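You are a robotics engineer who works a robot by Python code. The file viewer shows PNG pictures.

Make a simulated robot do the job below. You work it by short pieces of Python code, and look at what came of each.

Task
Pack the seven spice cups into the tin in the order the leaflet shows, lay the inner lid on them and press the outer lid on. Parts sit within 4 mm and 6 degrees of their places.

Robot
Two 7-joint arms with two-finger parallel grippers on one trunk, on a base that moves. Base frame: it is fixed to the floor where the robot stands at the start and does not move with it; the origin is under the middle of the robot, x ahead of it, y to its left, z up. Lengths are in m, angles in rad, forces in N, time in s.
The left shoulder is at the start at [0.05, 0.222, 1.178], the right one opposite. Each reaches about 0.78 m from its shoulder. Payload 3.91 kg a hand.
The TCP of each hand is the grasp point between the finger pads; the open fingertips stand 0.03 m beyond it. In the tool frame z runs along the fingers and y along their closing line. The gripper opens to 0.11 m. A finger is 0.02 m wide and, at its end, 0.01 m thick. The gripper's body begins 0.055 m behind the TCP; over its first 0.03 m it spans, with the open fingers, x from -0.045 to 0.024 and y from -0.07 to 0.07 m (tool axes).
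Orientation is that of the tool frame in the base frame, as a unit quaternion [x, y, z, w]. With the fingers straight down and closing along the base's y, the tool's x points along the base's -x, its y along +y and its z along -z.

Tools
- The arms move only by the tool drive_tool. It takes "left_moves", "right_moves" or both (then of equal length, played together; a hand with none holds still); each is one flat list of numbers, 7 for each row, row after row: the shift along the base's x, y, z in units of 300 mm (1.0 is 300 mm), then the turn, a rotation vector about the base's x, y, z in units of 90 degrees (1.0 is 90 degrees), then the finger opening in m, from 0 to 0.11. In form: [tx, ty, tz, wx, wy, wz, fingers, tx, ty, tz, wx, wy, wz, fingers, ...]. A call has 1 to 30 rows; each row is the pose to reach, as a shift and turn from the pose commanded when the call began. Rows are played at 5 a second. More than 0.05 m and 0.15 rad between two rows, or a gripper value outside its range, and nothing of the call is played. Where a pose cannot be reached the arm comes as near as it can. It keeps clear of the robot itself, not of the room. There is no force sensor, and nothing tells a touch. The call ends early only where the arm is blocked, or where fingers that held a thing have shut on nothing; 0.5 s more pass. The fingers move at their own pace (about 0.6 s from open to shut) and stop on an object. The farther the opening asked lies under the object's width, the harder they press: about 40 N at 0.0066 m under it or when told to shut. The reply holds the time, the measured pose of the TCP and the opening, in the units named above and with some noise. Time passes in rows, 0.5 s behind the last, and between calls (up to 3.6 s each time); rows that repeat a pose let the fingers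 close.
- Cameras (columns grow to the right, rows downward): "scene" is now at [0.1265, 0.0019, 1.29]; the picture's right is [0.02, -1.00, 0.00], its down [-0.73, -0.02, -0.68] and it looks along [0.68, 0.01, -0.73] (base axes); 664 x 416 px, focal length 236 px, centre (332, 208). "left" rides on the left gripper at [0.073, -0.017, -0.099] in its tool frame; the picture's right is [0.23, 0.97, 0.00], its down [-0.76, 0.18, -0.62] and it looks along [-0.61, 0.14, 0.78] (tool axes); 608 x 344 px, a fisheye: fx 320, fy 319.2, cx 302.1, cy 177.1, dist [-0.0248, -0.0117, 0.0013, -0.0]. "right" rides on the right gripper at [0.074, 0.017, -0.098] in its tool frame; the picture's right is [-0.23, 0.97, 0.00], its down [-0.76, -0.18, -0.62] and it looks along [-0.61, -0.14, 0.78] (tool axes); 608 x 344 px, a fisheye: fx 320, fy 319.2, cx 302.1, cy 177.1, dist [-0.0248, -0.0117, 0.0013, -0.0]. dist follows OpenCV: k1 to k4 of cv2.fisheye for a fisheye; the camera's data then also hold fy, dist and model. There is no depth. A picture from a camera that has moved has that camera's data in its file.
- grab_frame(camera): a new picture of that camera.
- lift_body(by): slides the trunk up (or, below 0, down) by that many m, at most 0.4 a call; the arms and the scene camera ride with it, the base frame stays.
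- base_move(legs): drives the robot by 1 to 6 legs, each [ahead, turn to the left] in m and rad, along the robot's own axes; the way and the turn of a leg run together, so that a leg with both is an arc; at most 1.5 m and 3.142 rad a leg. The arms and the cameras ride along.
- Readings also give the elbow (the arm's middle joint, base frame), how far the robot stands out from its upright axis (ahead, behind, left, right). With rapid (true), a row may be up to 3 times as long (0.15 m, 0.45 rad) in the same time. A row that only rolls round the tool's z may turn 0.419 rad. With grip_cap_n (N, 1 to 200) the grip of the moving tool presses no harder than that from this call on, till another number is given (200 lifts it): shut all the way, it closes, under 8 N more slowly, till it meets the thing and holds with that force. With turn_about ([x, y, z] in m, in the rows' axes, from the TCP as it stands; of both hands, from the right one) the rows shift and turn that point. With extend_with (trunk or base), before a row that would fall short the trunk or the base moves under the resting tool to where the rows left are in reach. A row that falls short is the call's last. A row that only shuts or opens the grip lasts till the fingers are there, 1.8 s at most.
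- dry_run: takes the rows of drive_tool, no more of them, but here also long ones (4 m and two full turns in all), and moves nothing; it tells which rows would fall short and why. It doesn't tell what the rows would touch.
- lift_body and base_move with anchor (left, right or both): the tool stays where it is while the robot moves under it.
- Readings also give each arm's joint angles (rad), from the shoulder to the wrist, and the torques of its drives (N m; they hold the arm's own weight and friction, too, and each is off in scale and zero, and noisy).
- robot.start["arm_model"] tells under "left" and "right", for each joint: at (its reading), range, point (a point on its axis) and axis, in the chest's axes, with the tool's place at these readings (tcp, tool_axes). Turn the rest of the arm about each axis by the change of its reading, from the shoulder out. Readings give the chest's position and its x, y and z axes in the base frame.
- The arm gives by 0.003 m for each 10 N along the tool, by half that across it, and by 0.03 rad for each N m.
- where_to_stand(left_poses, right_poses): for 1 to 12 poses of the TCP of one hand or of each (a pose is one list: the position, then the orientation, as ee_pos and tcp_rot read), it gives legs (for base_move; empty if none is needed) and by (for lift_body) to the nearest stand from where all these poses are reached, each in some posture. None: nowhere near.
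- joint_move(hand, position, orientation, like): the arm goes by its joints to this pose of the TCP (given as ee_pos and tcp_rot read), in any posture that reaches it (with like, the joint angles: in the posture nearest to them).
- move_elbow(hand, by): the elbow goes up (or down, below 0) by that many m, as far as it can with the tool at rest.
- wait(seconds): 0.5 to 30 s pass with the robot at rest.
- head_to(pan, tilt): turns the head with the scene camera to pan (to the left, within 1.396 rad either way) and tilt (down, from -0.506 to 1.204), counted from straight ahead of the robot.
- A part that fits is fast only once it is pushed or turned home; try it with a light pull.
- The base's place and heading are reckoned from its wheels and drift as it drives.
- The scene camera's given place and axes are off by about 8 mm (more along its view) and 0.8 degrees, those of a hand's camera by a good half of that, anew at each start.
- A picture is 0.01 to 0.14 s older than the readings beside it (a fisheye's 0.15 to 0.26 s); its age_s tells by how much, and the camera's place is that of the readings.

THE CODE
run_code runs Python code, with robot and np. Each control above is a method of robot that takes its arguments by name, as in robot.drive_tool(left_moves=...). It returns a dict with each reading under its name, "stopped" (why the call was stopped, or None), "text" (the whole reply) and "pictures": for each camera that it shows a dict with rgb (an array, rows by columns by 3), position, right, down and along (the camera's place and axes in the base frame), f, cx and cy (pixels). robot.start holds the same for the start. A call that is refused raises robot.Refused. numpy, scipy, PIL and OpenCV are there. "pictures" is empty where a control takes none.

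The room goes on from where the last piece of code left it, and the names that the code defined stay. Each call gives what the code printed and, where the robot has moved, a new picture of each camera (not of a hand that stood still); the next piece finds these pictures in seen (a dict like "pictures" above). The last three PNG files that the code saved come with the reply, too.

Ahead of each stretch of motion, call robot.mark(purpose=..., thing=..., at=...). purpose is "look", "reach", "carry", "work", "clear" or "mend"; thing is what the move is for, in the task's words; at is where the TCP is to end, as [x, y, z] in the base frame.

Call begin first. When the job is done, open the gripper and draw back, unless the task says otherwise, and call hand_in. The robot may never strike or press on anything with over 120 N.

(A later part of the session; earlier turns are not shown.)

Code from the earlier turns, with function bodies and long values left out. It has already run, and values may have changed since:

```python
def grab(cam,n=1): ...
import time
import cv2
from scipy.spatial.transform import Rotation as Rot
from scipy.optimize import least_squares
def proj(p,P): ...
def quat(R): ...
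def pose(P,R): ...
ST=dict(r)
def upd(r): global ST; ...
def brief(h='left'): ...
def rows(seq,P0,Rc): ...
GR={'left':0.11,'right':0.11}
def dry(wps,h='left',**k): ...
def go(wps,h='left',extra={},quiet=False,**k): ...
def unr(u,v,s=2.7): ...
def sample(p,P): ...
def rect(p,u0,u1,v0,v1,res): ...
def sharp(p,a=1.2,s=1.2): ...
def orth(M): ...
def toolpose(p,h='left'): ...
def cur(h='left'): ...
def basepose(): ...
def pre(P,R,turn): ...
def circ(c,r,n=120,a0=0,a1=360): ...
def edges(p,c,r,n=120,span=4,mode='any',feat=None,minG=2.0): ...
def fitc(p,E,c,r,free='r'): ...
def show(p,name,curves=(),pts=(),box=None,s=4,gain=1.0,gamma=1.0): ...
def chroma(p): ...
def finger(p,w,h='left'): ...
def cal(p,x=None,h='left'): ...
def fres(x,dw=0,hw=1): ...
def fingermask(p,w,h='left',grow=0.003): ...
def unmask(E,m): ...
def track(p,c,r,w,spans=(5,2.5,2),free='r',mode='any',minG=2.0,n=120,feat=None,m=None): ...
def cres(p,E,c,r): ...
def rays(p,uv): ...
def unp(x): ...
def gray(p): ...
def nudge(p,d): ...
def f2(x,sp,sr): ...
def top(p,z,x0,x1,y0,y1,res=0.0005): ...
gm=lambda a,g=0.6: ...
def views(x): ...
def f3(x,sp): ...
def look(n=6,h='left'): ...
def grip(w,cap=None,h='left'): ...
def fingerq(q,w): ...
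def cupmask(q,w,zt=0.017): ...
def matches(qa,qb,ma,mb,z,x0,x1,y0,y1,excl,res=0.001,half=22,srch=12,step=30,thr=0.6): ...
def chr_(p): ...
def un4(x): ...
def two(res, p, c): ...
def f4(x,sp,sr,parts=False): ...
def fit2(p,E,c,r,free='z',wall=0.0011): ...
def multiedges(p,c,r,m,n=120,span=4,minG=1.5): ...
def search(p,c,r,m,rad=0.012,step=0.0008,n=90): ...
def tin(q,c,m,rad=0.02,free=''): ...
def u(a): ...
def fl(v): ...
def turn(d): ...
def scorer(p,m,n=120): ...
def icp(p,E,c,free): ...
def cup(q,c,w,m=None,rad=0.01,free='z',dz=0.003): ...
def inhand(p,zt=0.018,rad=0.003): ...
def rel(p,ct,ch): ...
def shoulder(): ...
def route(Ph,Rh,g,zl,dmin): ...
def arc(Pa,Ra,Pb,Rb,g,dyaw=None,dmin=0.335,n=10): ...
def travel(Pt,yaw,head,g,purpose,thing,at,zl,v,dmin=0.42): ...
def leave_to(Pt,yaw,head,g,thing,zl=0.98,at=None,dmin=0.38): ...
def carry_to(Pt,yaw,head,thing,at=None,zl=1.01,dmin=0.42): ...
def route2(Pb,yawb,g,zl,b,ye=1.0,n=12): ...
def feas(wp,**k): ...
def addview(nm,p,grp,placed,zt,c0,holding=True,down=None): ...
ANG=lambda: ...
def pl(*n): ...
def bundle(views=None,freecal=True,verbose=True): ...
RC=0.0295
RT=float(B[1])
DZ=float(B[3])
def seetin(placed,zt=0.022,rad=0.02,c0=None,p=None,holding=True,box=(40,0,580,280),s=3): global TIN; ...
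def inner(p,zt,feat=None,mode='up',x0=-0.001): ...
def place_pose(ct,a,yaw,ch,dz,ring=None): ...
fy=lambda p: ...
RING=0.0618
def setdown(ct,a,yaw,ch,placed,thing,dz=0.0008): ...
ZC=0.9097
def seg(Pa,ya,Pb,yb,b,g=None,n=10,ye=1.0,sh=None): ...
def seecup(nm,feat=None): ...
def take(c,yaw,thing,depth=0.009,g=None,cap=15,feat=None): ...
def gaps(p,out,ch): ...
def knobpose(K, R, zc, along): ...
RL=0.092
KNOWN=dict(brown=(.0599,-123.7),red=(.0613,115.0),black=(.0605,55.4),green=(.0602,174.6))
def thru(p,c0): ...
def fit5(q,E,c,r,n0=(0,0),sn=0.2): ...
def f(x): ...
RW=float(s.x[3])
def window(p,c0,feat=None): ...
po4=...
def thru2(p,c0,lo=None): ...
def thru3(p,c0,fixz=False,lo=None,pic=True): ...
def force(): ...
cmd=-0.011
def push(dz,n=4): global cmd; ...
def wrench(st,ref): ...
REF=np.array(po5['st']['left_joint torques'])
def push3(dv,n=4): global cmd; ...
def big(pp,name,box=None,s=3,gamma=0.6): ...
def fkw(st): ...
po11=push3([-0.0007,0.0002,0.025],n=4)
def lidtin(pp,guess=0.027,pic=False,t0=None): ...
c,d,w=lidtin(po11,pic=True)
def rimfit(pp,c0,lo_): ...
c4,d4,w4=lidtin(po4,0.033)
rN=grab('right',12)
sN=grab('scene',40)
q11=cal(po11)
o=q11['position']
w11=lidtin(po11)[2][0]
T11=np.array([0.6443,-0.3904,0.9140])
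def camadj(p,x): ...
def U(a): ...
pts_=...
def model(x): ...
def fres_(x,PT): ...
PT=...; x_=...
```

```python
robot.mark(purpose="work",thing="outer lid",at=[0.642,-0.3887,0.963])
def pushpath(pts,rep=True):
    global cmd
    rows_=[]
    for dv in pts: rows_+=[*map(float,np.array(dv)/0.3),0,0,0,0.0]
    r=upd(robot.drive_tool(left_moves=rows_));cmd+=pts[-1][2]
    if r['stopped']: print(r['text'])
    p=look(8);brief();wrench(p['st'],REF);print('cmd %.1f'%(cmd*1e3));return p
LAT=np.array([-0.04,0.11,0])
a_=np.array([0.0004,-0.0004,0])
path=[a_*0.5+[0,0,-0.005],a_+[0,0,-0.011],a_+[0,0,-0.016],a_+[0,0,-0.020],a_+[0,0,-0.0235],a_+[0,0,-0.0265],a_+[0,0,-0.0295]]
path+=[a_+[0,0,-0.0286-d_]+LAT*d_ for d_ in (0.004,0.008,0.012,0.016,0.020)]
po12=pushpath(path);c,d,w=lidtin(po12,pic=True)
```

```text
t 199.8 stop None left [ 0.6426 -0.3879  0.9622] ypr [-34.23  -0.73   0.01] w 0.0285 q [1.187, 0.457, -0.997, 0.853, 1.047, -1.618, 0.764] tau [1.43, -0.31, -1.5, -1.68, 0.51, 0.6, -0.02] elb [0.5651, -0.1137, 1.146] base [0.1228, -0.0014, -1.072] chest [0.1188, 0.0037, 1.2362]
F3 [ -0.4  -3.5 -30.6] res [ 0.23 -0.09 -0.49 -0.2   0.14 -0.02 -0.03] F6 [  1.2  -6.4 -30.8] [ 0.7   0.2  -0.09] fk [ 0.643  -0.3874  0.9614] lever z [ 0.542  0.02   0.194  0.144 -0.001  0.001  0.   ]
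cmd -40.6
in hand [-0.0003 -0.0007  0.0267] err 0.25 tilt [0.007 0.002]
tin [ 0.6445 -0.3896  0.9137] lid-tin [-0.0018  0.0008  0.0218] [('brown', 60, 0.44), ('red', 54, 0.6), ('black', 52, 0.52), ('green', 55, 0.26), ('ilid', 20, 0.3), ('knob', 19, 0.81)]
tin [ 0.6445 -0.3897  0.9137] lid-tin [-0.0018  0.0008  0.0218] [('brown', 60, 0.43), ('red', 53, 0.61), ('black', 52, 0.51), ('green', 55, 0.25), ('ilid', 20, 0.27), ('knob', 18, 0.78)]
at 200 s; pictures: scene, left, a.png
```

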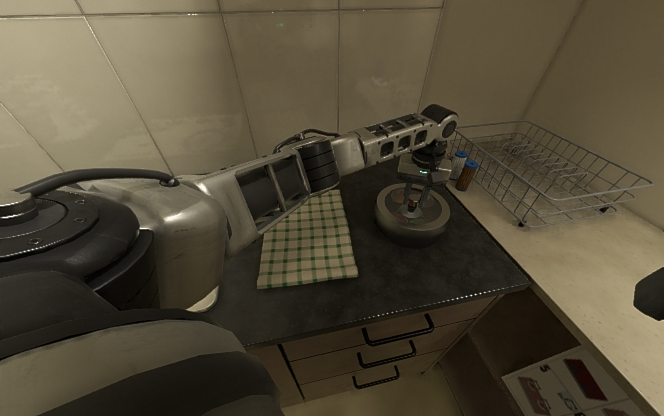

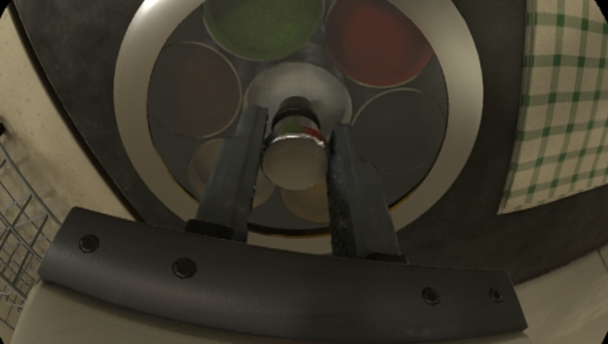

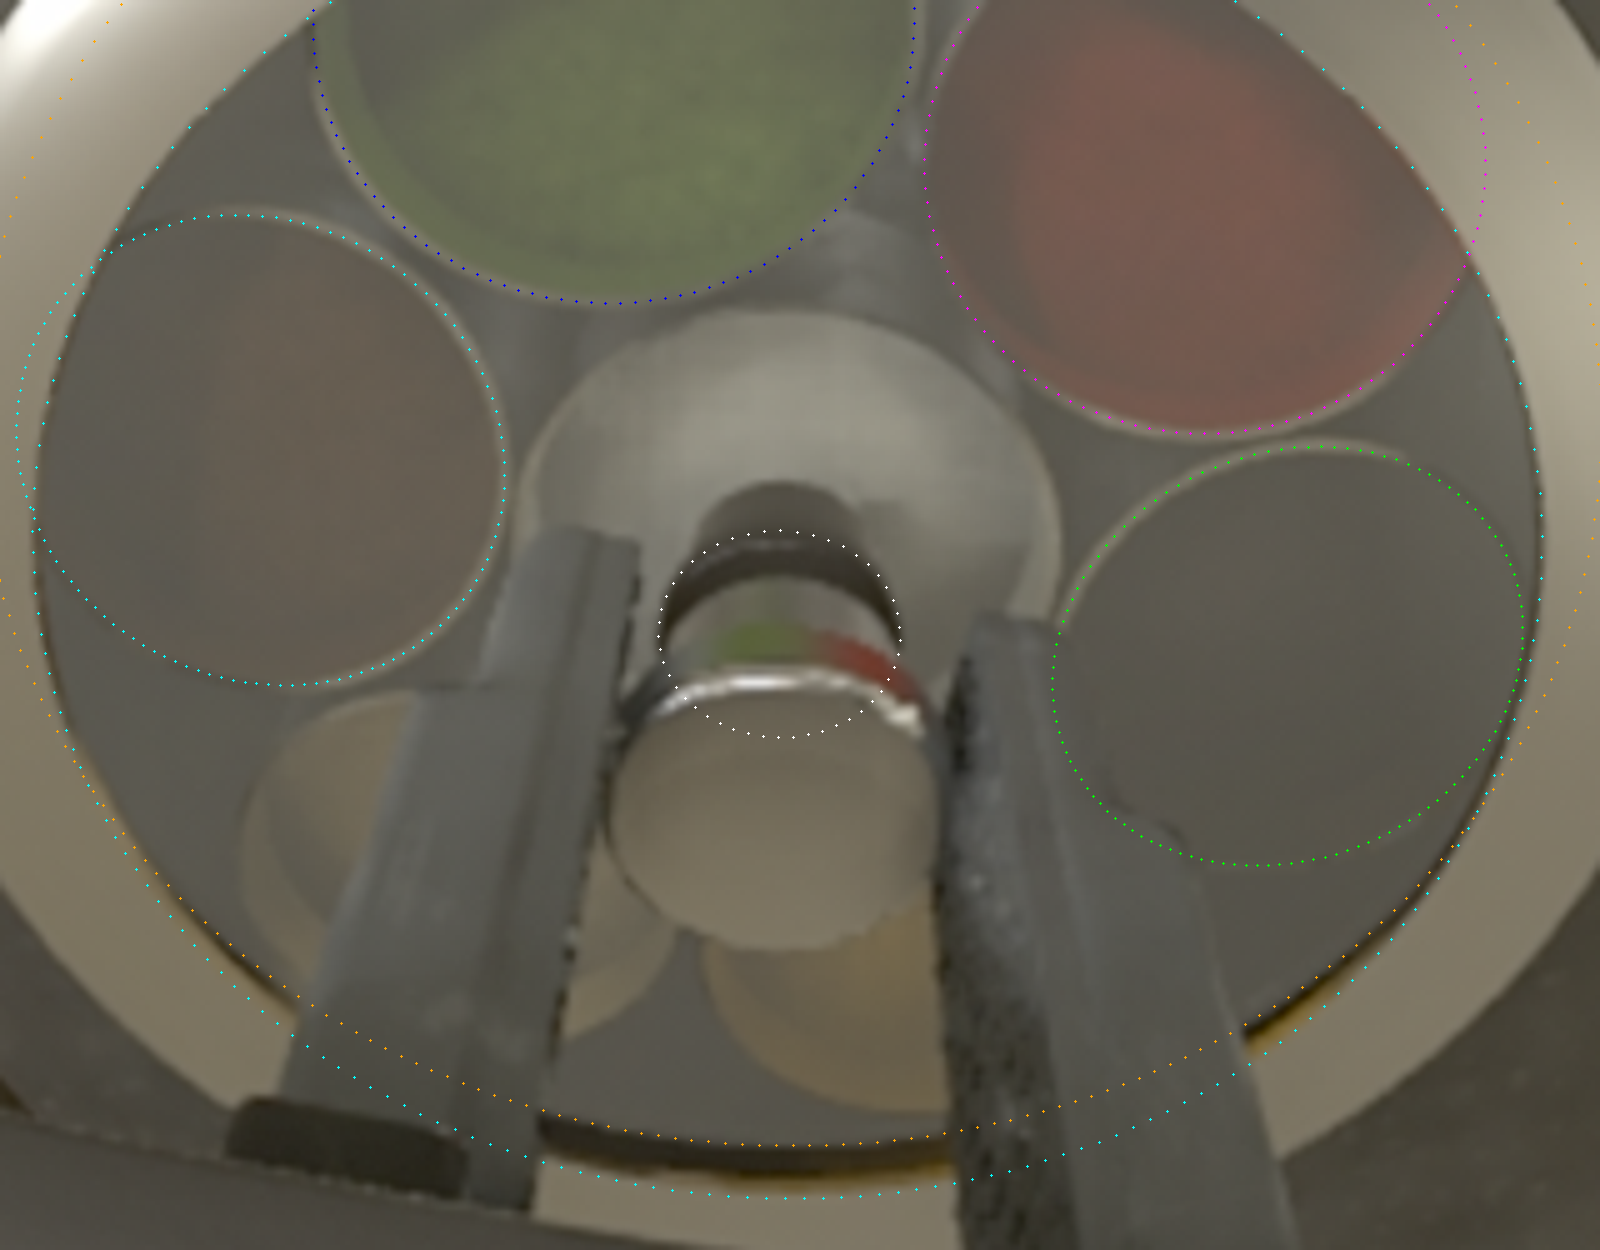

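```python
po13=pushpath([np.array([0,0,-d_])+LAT*d_ for d_ in (0.0035,0.007,0.0105,0.0135)]);c,d,w=lidtin(po13,pic=True)
```

```text
t 201.4 stop None left [ 0.6406 -0.3887  0.9612] ypr [-34.08  -1.22  -0.13] w 0.0285 q [1.182, 0.456, -0.993, 0.853, 1.04, -1.609, 0.764] tau [-9.51, -2.64, -5.61, -3.81, 1.16, 0.57, -0.03] elb [0.5629, -0.1105, 1.1437] base [0.1228, -0.0013, -1.072] chest [0.1162, 0.0034, 1.238]
F3 [ -3.3  -4.6 -50.6] res [ 0.34 -0.11 -0.8  -0.19  0.13 -0.02 -0.04] F6 [ -1.6  -8.  -50.8] [ 0.88  0.09 -0.12] fk [ 0.6413 -0.389   0.9626] lever z [ 0.543  0.02   0.194  0.145 -0.002  0.003  0.   ]
cmd -54.1
in hand [-0.0002 -0.0007  0.0258] err 0.29 tilt [0.008 0.001]
tin [ 0.6427 -0.3905  0.9136] lid-tin [-0.0018  0.0008  0.0219] [('brown', 57, 0.4), ('red', 53, 0.46), ('black', 56, 0.62), ('green', 56, 0.33), ('ilid', 20, 0.28), ('knob', 21, 0.68)]
tin [ 0.6427 -0.3905  0.9136] lid-tin [-0.0018  0.0008  0.0218] [('brown', 57, 0.41), ('red', 53, 0.46), ('black', 56, 0.63), ('green', 56, 0.32), ('ilid', 20, 0.38), ('knob', 21, 0.68)]
at 201 s; pictures: scene, a.png
```

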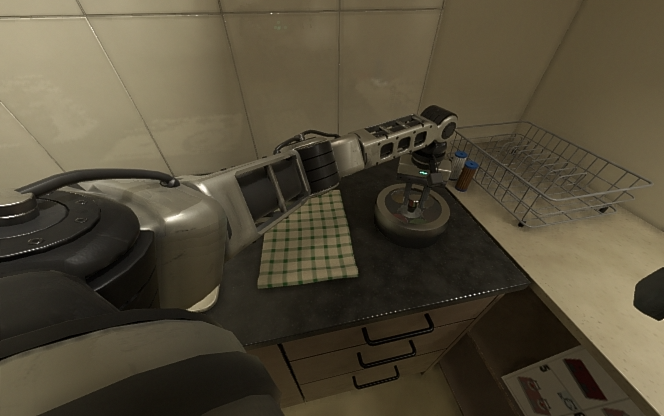

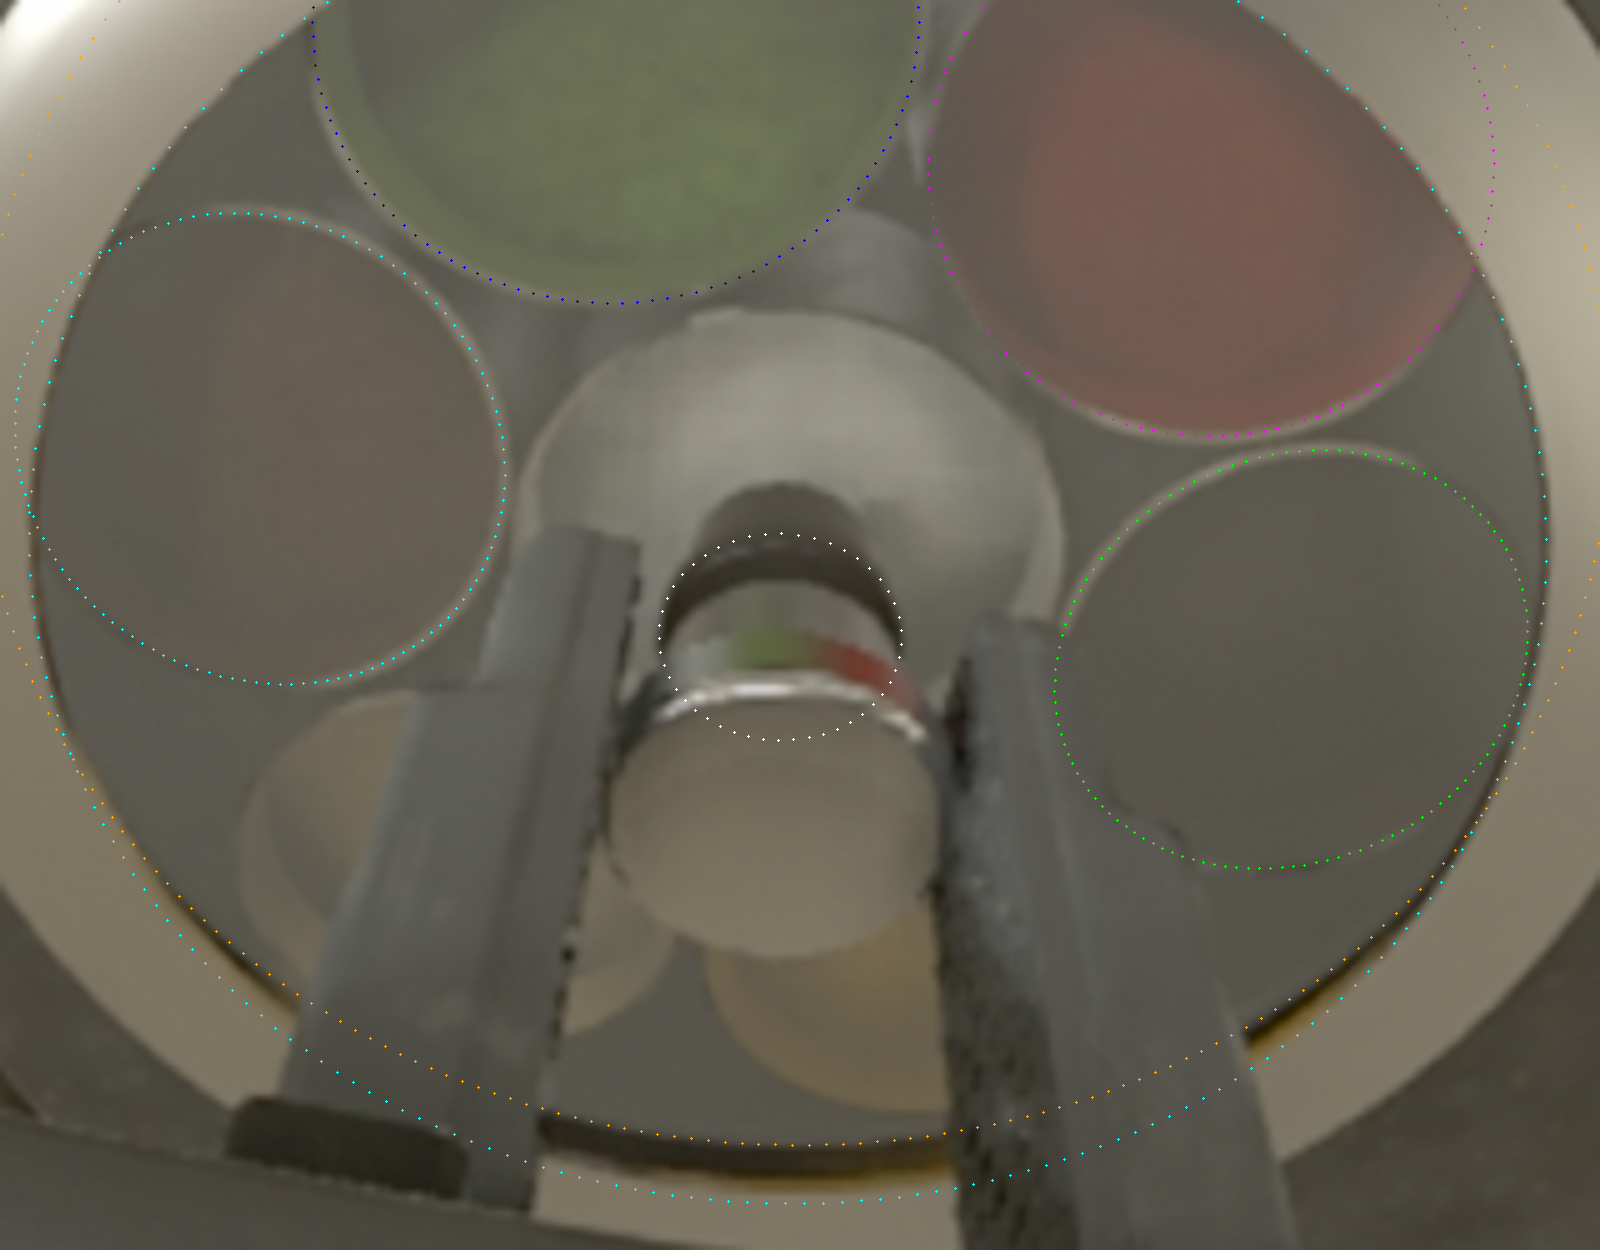

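```python
po14=pushpath([np.array([0,0,d_])-LAT*d_ for d_ in (0.004,0.009,0.014,0.018,0.021,0.0235,0.0255,0.027)]);c,d,w=lidtin(po14)
```

```text
t 203.8 stop None left [ 0.6416 -0.3886  0.9602] ypr [-34.09   0.04   0.02] w 0.0285 q [1.185, 0.454, -0.986, 0.85, 1.047, -1.63, 0.761] tau [13.66, 0.37, 3.01, 0.9, -0.03, 0.32, -0.1] elb [0.5649, -0.1137, 1.143] base [0.1228, -0.0013, -1.072] chest [0.1192, 0.0004, 1.2371]
F3 [ 0.3 -3.  -8.2] res [ 0.29 -0.38 -0.31 -0.62 -0.2  -0.3  -0.11] F6 [  4.4 -10.6  -8.6] [ 1.78  0.63 -0.12] fk [ 0.6413 -0.3893  0.9612] lever z [ 0.54   0.02   0.193  0.145  0.    -0.    -0.   ]
cmd -27.1
in hand [-0.0005 -0.0007  0.0258] err 0.22 tilt [0.008 0.001]
tin [ 0.6435 -0.3903  0.9124] lid-tin [-0.0019  0.0009  0.0221] [('brown', 60, 0.49), ('red', 48, 0.56), ('black', 52, 0.61), ('green', 55, 0.34), ('ilid', 20, 0.55), ('knob', 19, 0.6)]
tin [ 0.6435 -0.3903  0.9124] lid-tin [-0.0019  0.0009  0.0221] [('brown', 60, 0.49), ('red', 48, 0.56), ('black', 52, 0.61), ('green', 55, 0.37), ('ilid', 20, 0.55), ('knob', 19, 0.6)]
at 204 s; pictures: scene, right
```

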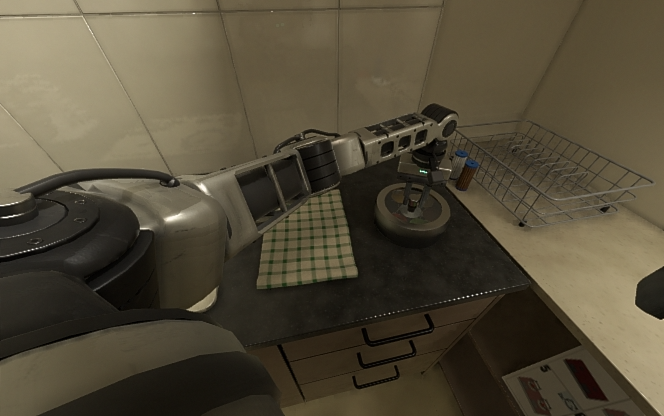

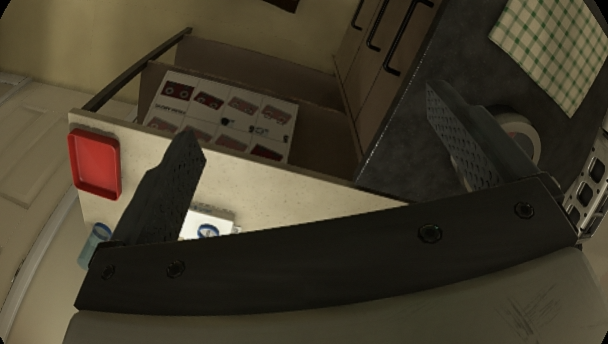

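```python
po15=pushpath([np.array([0,0,d_]) for d_ in (0.002,0.004,0.0055,0.0068)]);c,d,w=lidtin(po15)
```

```text
t 205.4 stop None left [ 0.6425 -0.388   0.9606] ypr [-33.97   0.31   0.13] w 0.0285 q [1.185, 0.456, -0.984, 0.857, 1.049, -1.639, 0.766] tau [20.16, 0.5, 4.9, 2.91, 0.01, -0.4, -0.06] elb [0.5628, -0.1078, 1.1452] base [0.1228, -0.0013, -1.072] chest [0.1207, -0.0003, 1.2373]
F3 [-1.8 -0.   5.5] res [ 0.42 -0.45 -0.7  -0.56 -0.43 -0.37 -0.07] F6 [ 2.1 -8.   5.2] [ 2.02  0.29 -0.1 ] fk [ 0.6412 -0.3887  0.9616] lever z [ 0.539  0.02   0.194  0.145  0.001 -0.001 -0.   ]
cmd -20.3
in hand [-0.0007 -0.0007  0.0257] err 0.21 tilt [ 0.011 -0.004]
tin [ 0.6444 -0.3897  0.9126] lid-tin [-0.0019  0.0009  0.0223] [('brown', 65, 0.43), ('red', 51, 0.46), ('black', 47, 0.52), ('green', 57, 0.45), ('ilid', 20, 0.64), ('knob', 18, 0.71)]
tin [ 0.6444 -0.3897  0.9126] lid-tin [-0.0019  0.0009  0.0223] [('brown', 65, 0.45), ('red', 51, 0.48), ('black', 47, 0.55), ('green', 57, 0.39), ('ilid', 20, 0.64), ('knob', 18, 0.75)]
at 205 s; pictures: scene
```

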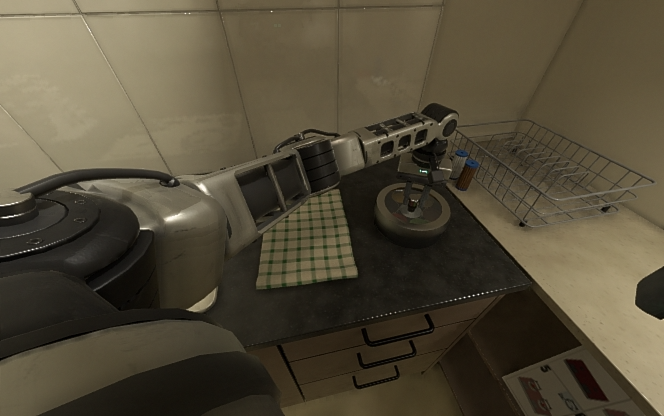

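```python
robot.mark(purpose="clear",thing="outer lid",at=[0.625,-0.365,1.05])
rows_=[]
for dz,g_ in ((-0.0025,0.0),(-0.0042,0.0),(-0.0042,0.034),(-0.0042,0.055)): rows_+=[0,0,dz/0.3,0,0,0,g_]
r=upd(robot.drive_tool(left_moves=rows_));cmd-=0.0042;GR['left']=0.055
po16=grab('left',8);po16['w']=ST['left_grip_width'];po16['st']={k:v for k,v in ST.items() if k!='pictures'};brief();wrench(po16['st'],REF)
c,d,w=lidtin(po16,pic=True)
P_,R_=cur()
wp=[(P_+[0,0,0.045],None,None),(np.array([0.625,-0.365,1.05]),None,0.07)]
print(dry(wp))
```

```text
t 206.8 stop None left [ 0.6428 -0.3871  0.9596] ypr [-34.02   0.13   0.08] w 0.055 q [1.182, 0.457, -0.983, 0.859, 1.044, -1.635, 0.766] tau [15.41, 0.01, 3.57, 1.78, 0.21, 0.48, -0.07] elb [0.5641, -0.1076, 1.1422] base [0.1228, -0.0013, -1.072] chest [0.1189, 0.0014, 1.2372]
F3 [-0.5 -3.5 -5. ] res [ 0.27 -0.27 -0.41 -0.43 -0.12 -0.2  -0.08] F6 [ 2.5 -9.1 -5.3] [ 1.34  0.39 -0.11] fk [ 0.6406 -0.3873  0.9614] lever z [ 0.539  0.02   0.194  0.145 -0.    -0.001 -0.   ]
in hand [-0.0002 -0.0024  0.0271] err 0.51 tilt [ 0.026 -0.008]
tin [ 0.6443 -0.3903  0.9116] lid-tin [-0.0027  0.0012  0.0209] [('brown', 46, 0.64), ('red', 55, 0.54), ('black', 58, 0.3), ('green', 52, 0.47), ('ilid', 30, 0.3), ('knob', 19, 0.7)]
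tin [ 0.6443 -0.3903  0.9116] lid-tin [-0.0027  0.0012  0.0209] [('brown', 46, 0.68), ('red', 56, 0.53), ('black', 58, 0.27), ('green', 51, 0.34), ('ilid', 30, 0.3), ('knob', 19, 0.69)]
4 every row is in reach
{'stopped': None, 'text': 'every row is in reach', 'every row is in reach': '', 'pictures': {}}
at 207 s; pictures: scene, left, a.png
```

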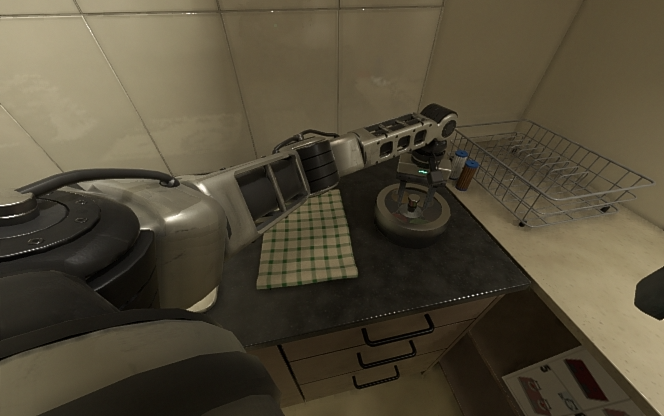

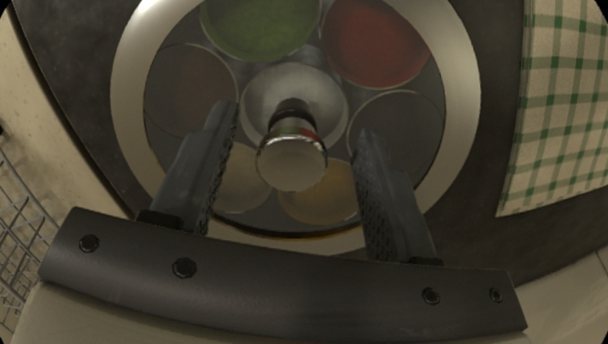

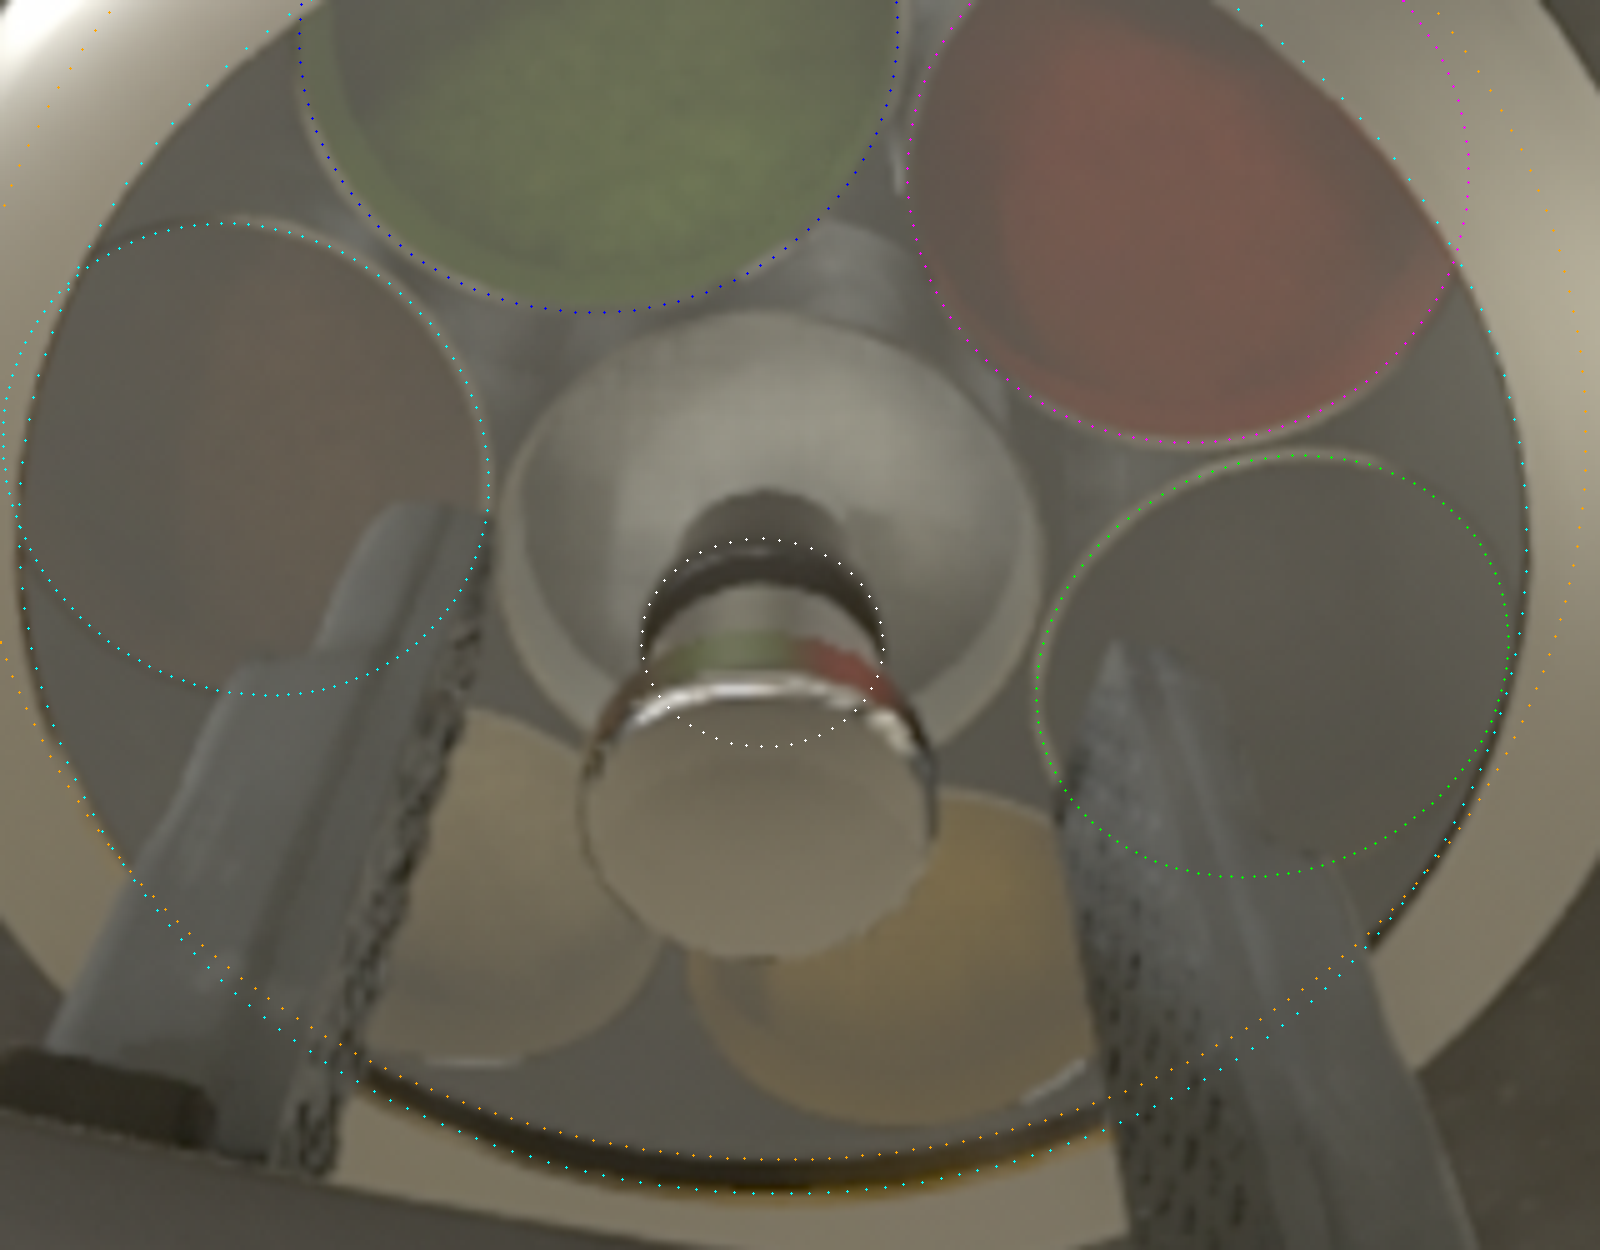

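```python
wp=[(P_+[0,0,0.05],None,None),(np.array([0.625,-0.365,1.09]),None,0.09)]
ok=dry(wp)
robot.mark(purpose="clear",thing="outer lid",at=[0.625,-0.365,1.09])
if 'every row is in reach' in ok['text']:
    go(wp)
    time.sleep(0.4)
    pf=grab('left',3);pf=grab('left',16);pf['w']=ST['left_grip_width']
    big(pf,'a.png',s=3,gamma=0.6)
    sF=grab('scene',20);big(sF,'b.png',box=(350,130,480,255),s=10,gamma=0.55)
```

```text
5 every row is in reach
t 208.2 stop None left [ 0.6262 -0.3651  1.0905] ypr [-33.95  -0.27   0.38] w 0.0902 q [1.365, 0.581, -1.009, 1.136, 1.204, -1.895, 0.929] tau [16.38, 0.39, 5.03, 1.02, 0.13, -0.02, -0.07] elb [0.5872, -0.0931, 1.1966] base [0.1228, -0.0013, -1.072] chest [0.1198, 0.0007, 1.2376]
at 208 s; pictures: scene, left, a.png, b.png
```

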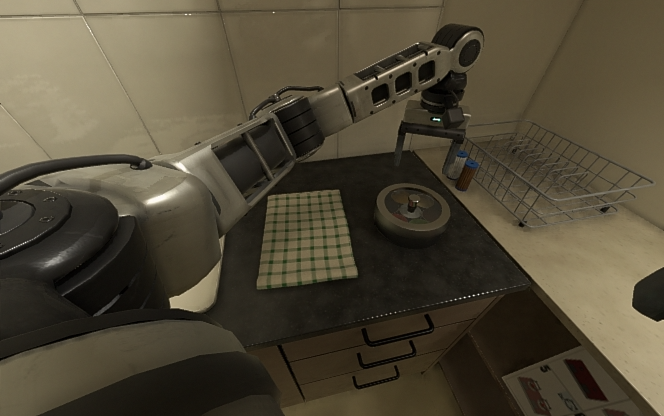

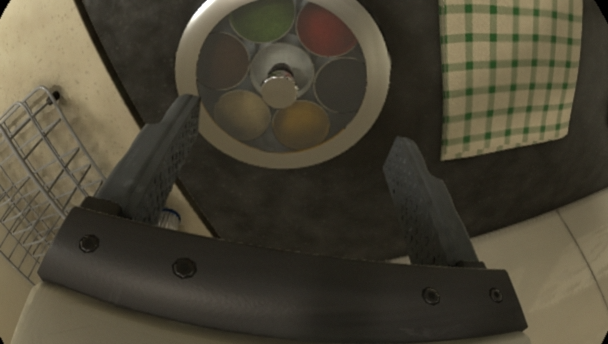

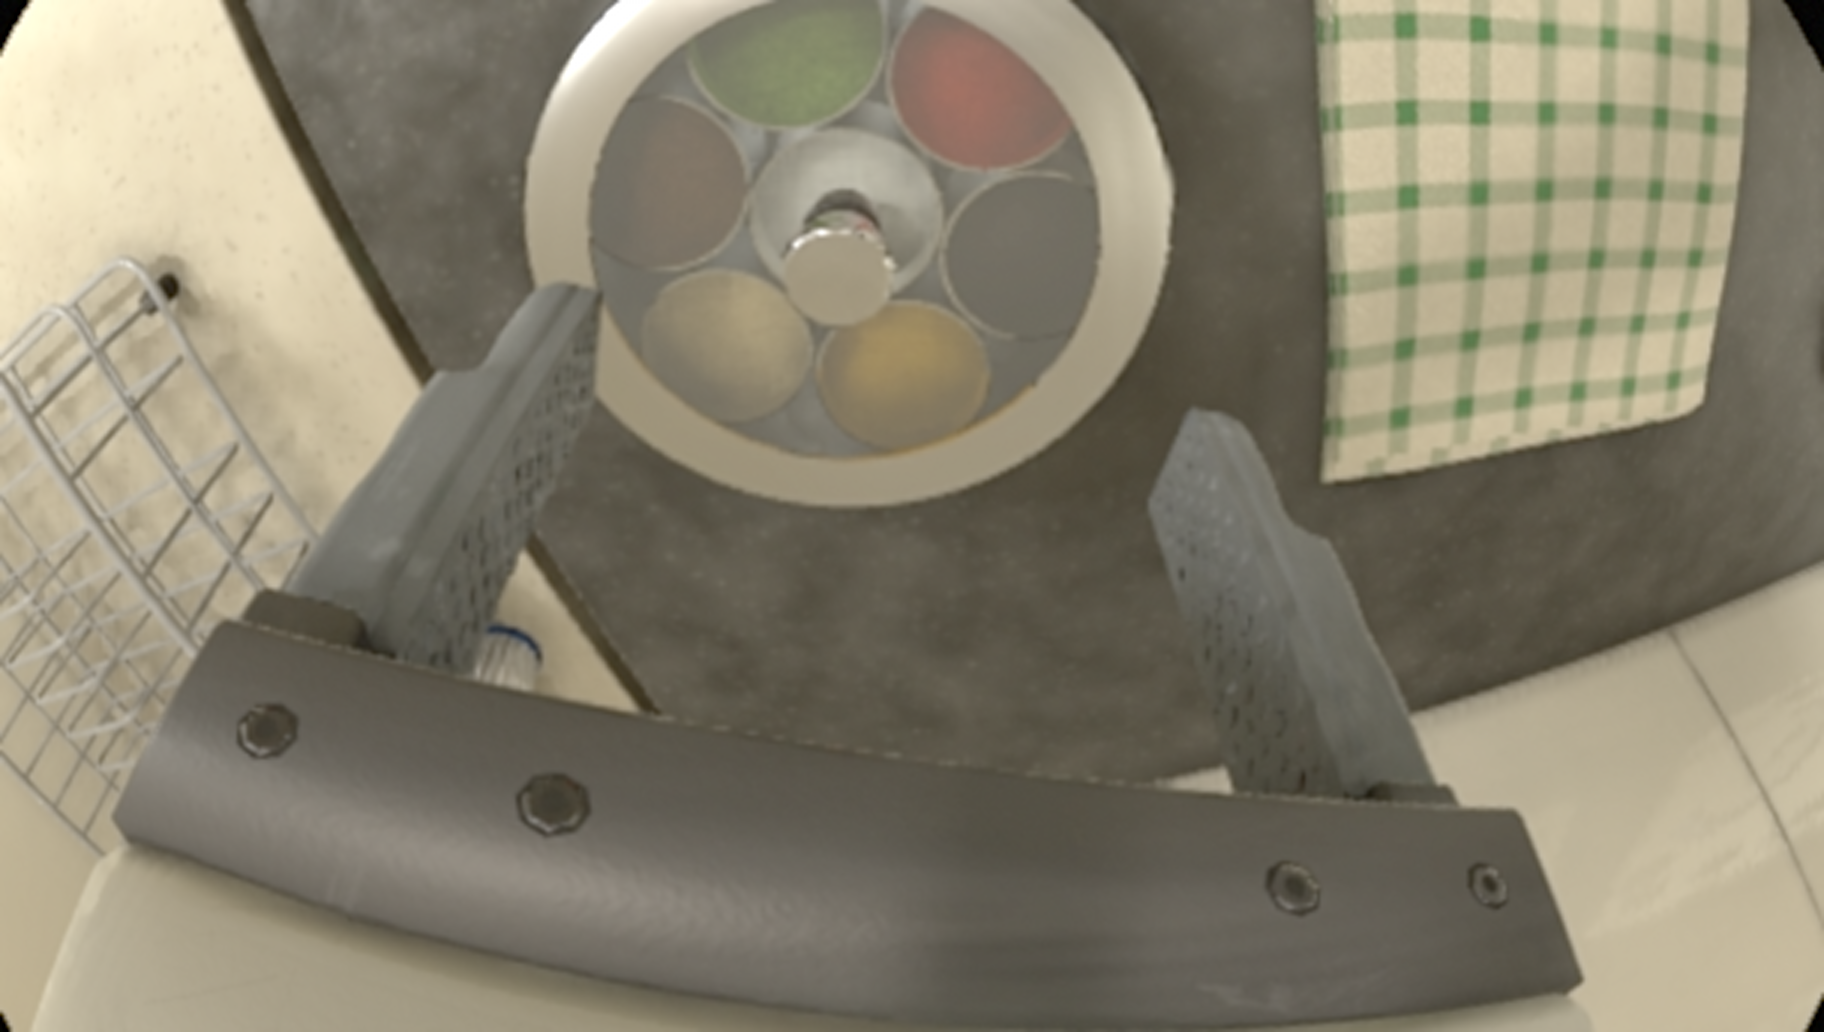

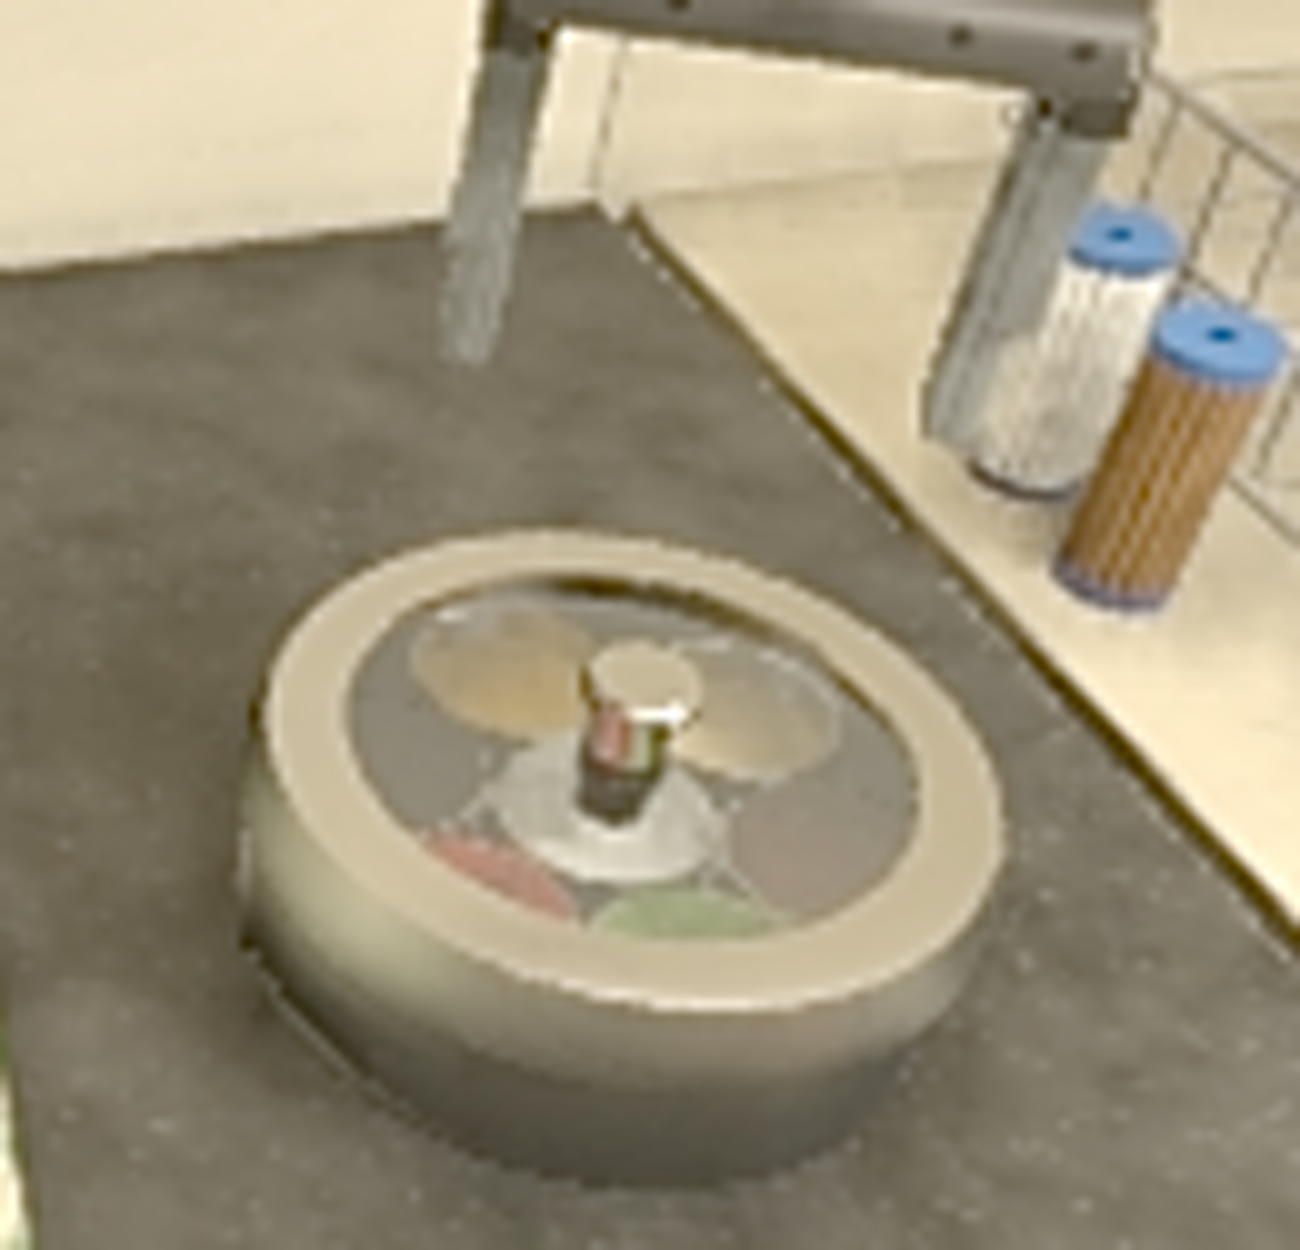

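```python
q=cal(pf);c_=np.array([0.642,-0.3893,0.9355])
for _ in range(3): w=window(pf,c_);c_=w[0]
x5,e5=fit5(q,w[1],c_,RW);o=q['position'];print('window',np.round(x5,4),e5)
s_=(0.9325-o[2])/(c_[2]-o[2]);L=o+s_*(c_-o);print('scale',s_,'lid',L)
m=np.ones((344,608),np.uint8);cv2.fillPoly(m,[proj(q,circ(c_,RW-0.003,200)).astype(np.int32)],0)
cv2.fillConvexPoly(m,cv2.convexHull(proj(q,np.r_[circ(L-[0,0,.022],.012,24),circ(L+[0,0,.0225],.018,24)]).astype(np.int32)),1)
print(KNOWN,DZ,RC,RING,ANG)
guess={'green':(785,40),'red':(985,85),'black':(1033,253),'yellow':(903,377),'tan':(727,347),'brown':(660,182),'white':(846,218)}
C_=[];cen={}
for k_,uv in guess.items():
    D=rays(q,np.array([uv])/3.)[0];c0=o+D*(ZC-0.002-o[2])/D[2]
    for sp in (3,2,1.5):
        E=unmask(edges(q,c0,RC-.0007,n=90,span=sp,mode='ridge',minG=0.8,feat=np.asarray(pf['rgb']).astype(float)),m)
        s=least_squares(lambda x:cres(q,E,np.r_[x,c0[2]],RC-.0007),c0[:2],x_scale=1e-3,loss='soft_l1',f_scale=.4);c0=np.r_[s.x,c0[2]]
    C_.append(circ(c0,RC-.0007,60));d=c0[:2]-L[:2];cen[k_]=d
    print(k_,len(E),'r %.1f'%(np.linalg.norm(d)*1e3),'ang %.1f'%np.degrees(np.arctan2(d[1],d[0])))
show(q,'a.png',C_+[circ(c_,RW,200)],[],box=(165,0,405,180),s=6,gamma=0.6)
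```

```text
window [ 0.6427 -0.3884  0.9384  0.0084 -0.0078] 0.3322008266219885
scale 1.021526214954208 lid [ 0.6446 -0.3895  0.9325]
{'brown': (0.0599, -123.7), 'red': (0.0613, 115.0), 'black': (0.0605, 55.4), 'green': (0.0602, 174.6)} -0.007213673483427152 0.0295 0.0618 <function <lambda> at 0x7f1e5fc03ce0>
green 49 r 60.0 ang 174.8
red 48 r 61.0 ang 115.1
black 52 r 60.3 ang 55.7
yellow 53 r 60.4 ang -4.9
tan 57 r 62.8 ang -63.3
brown 52 r 59.7 ang -123.6
white 62 r 1.1 ang -40.8
at 208 s; pictures: a.png
```

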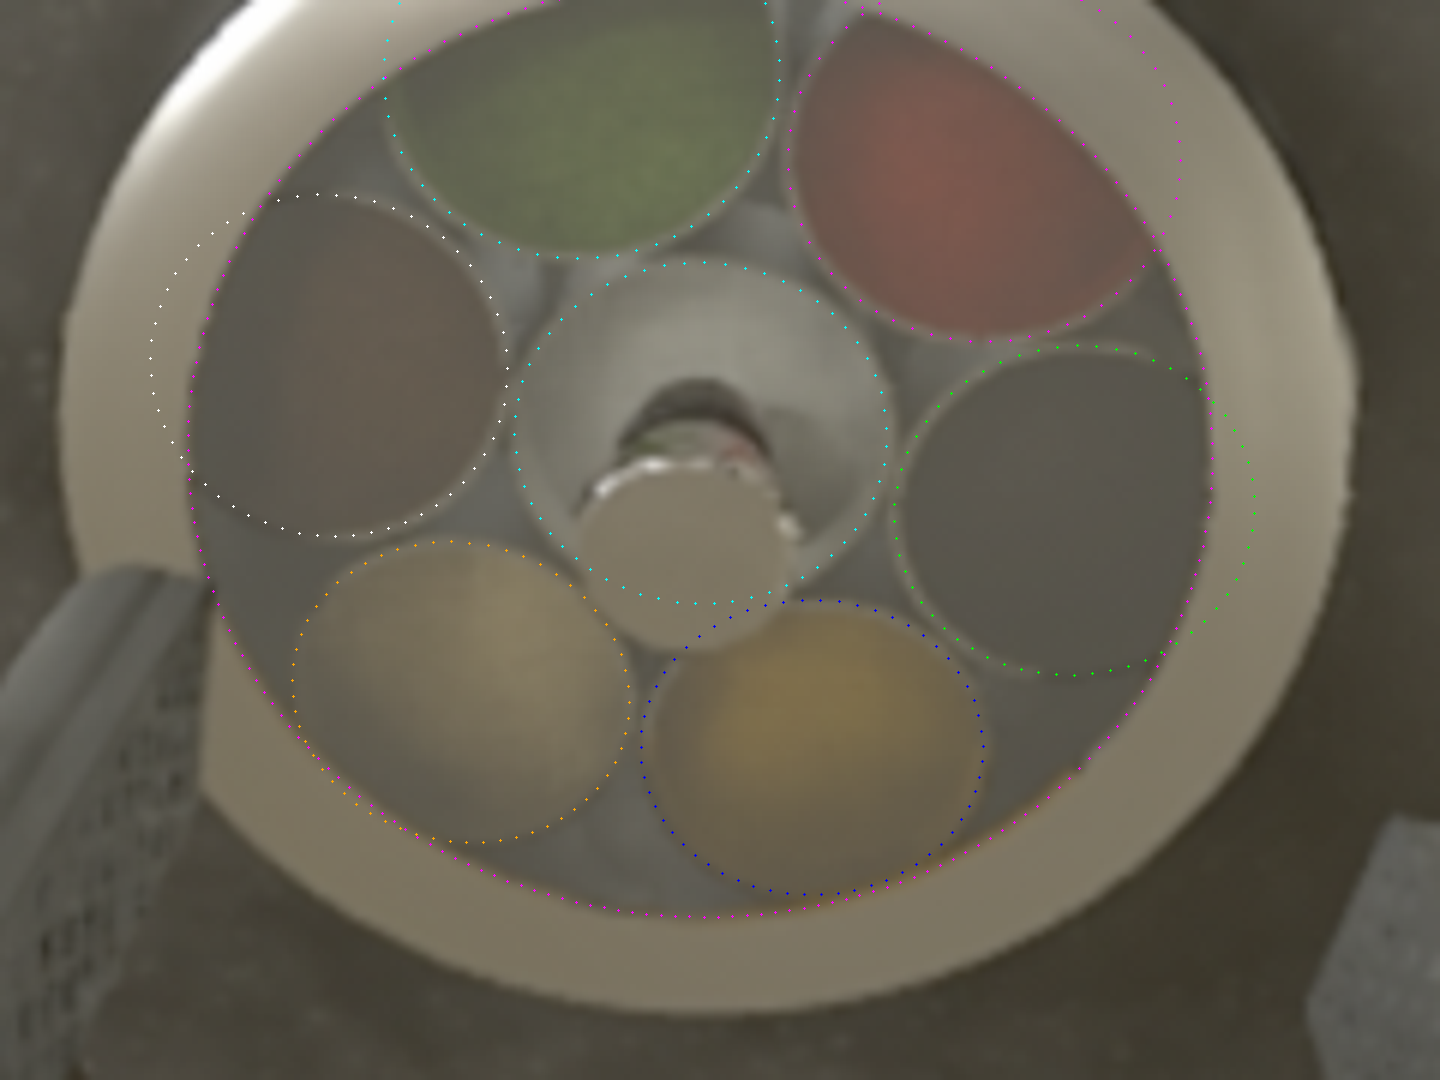

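Request:
hand_in()

```text
Handed in.
```

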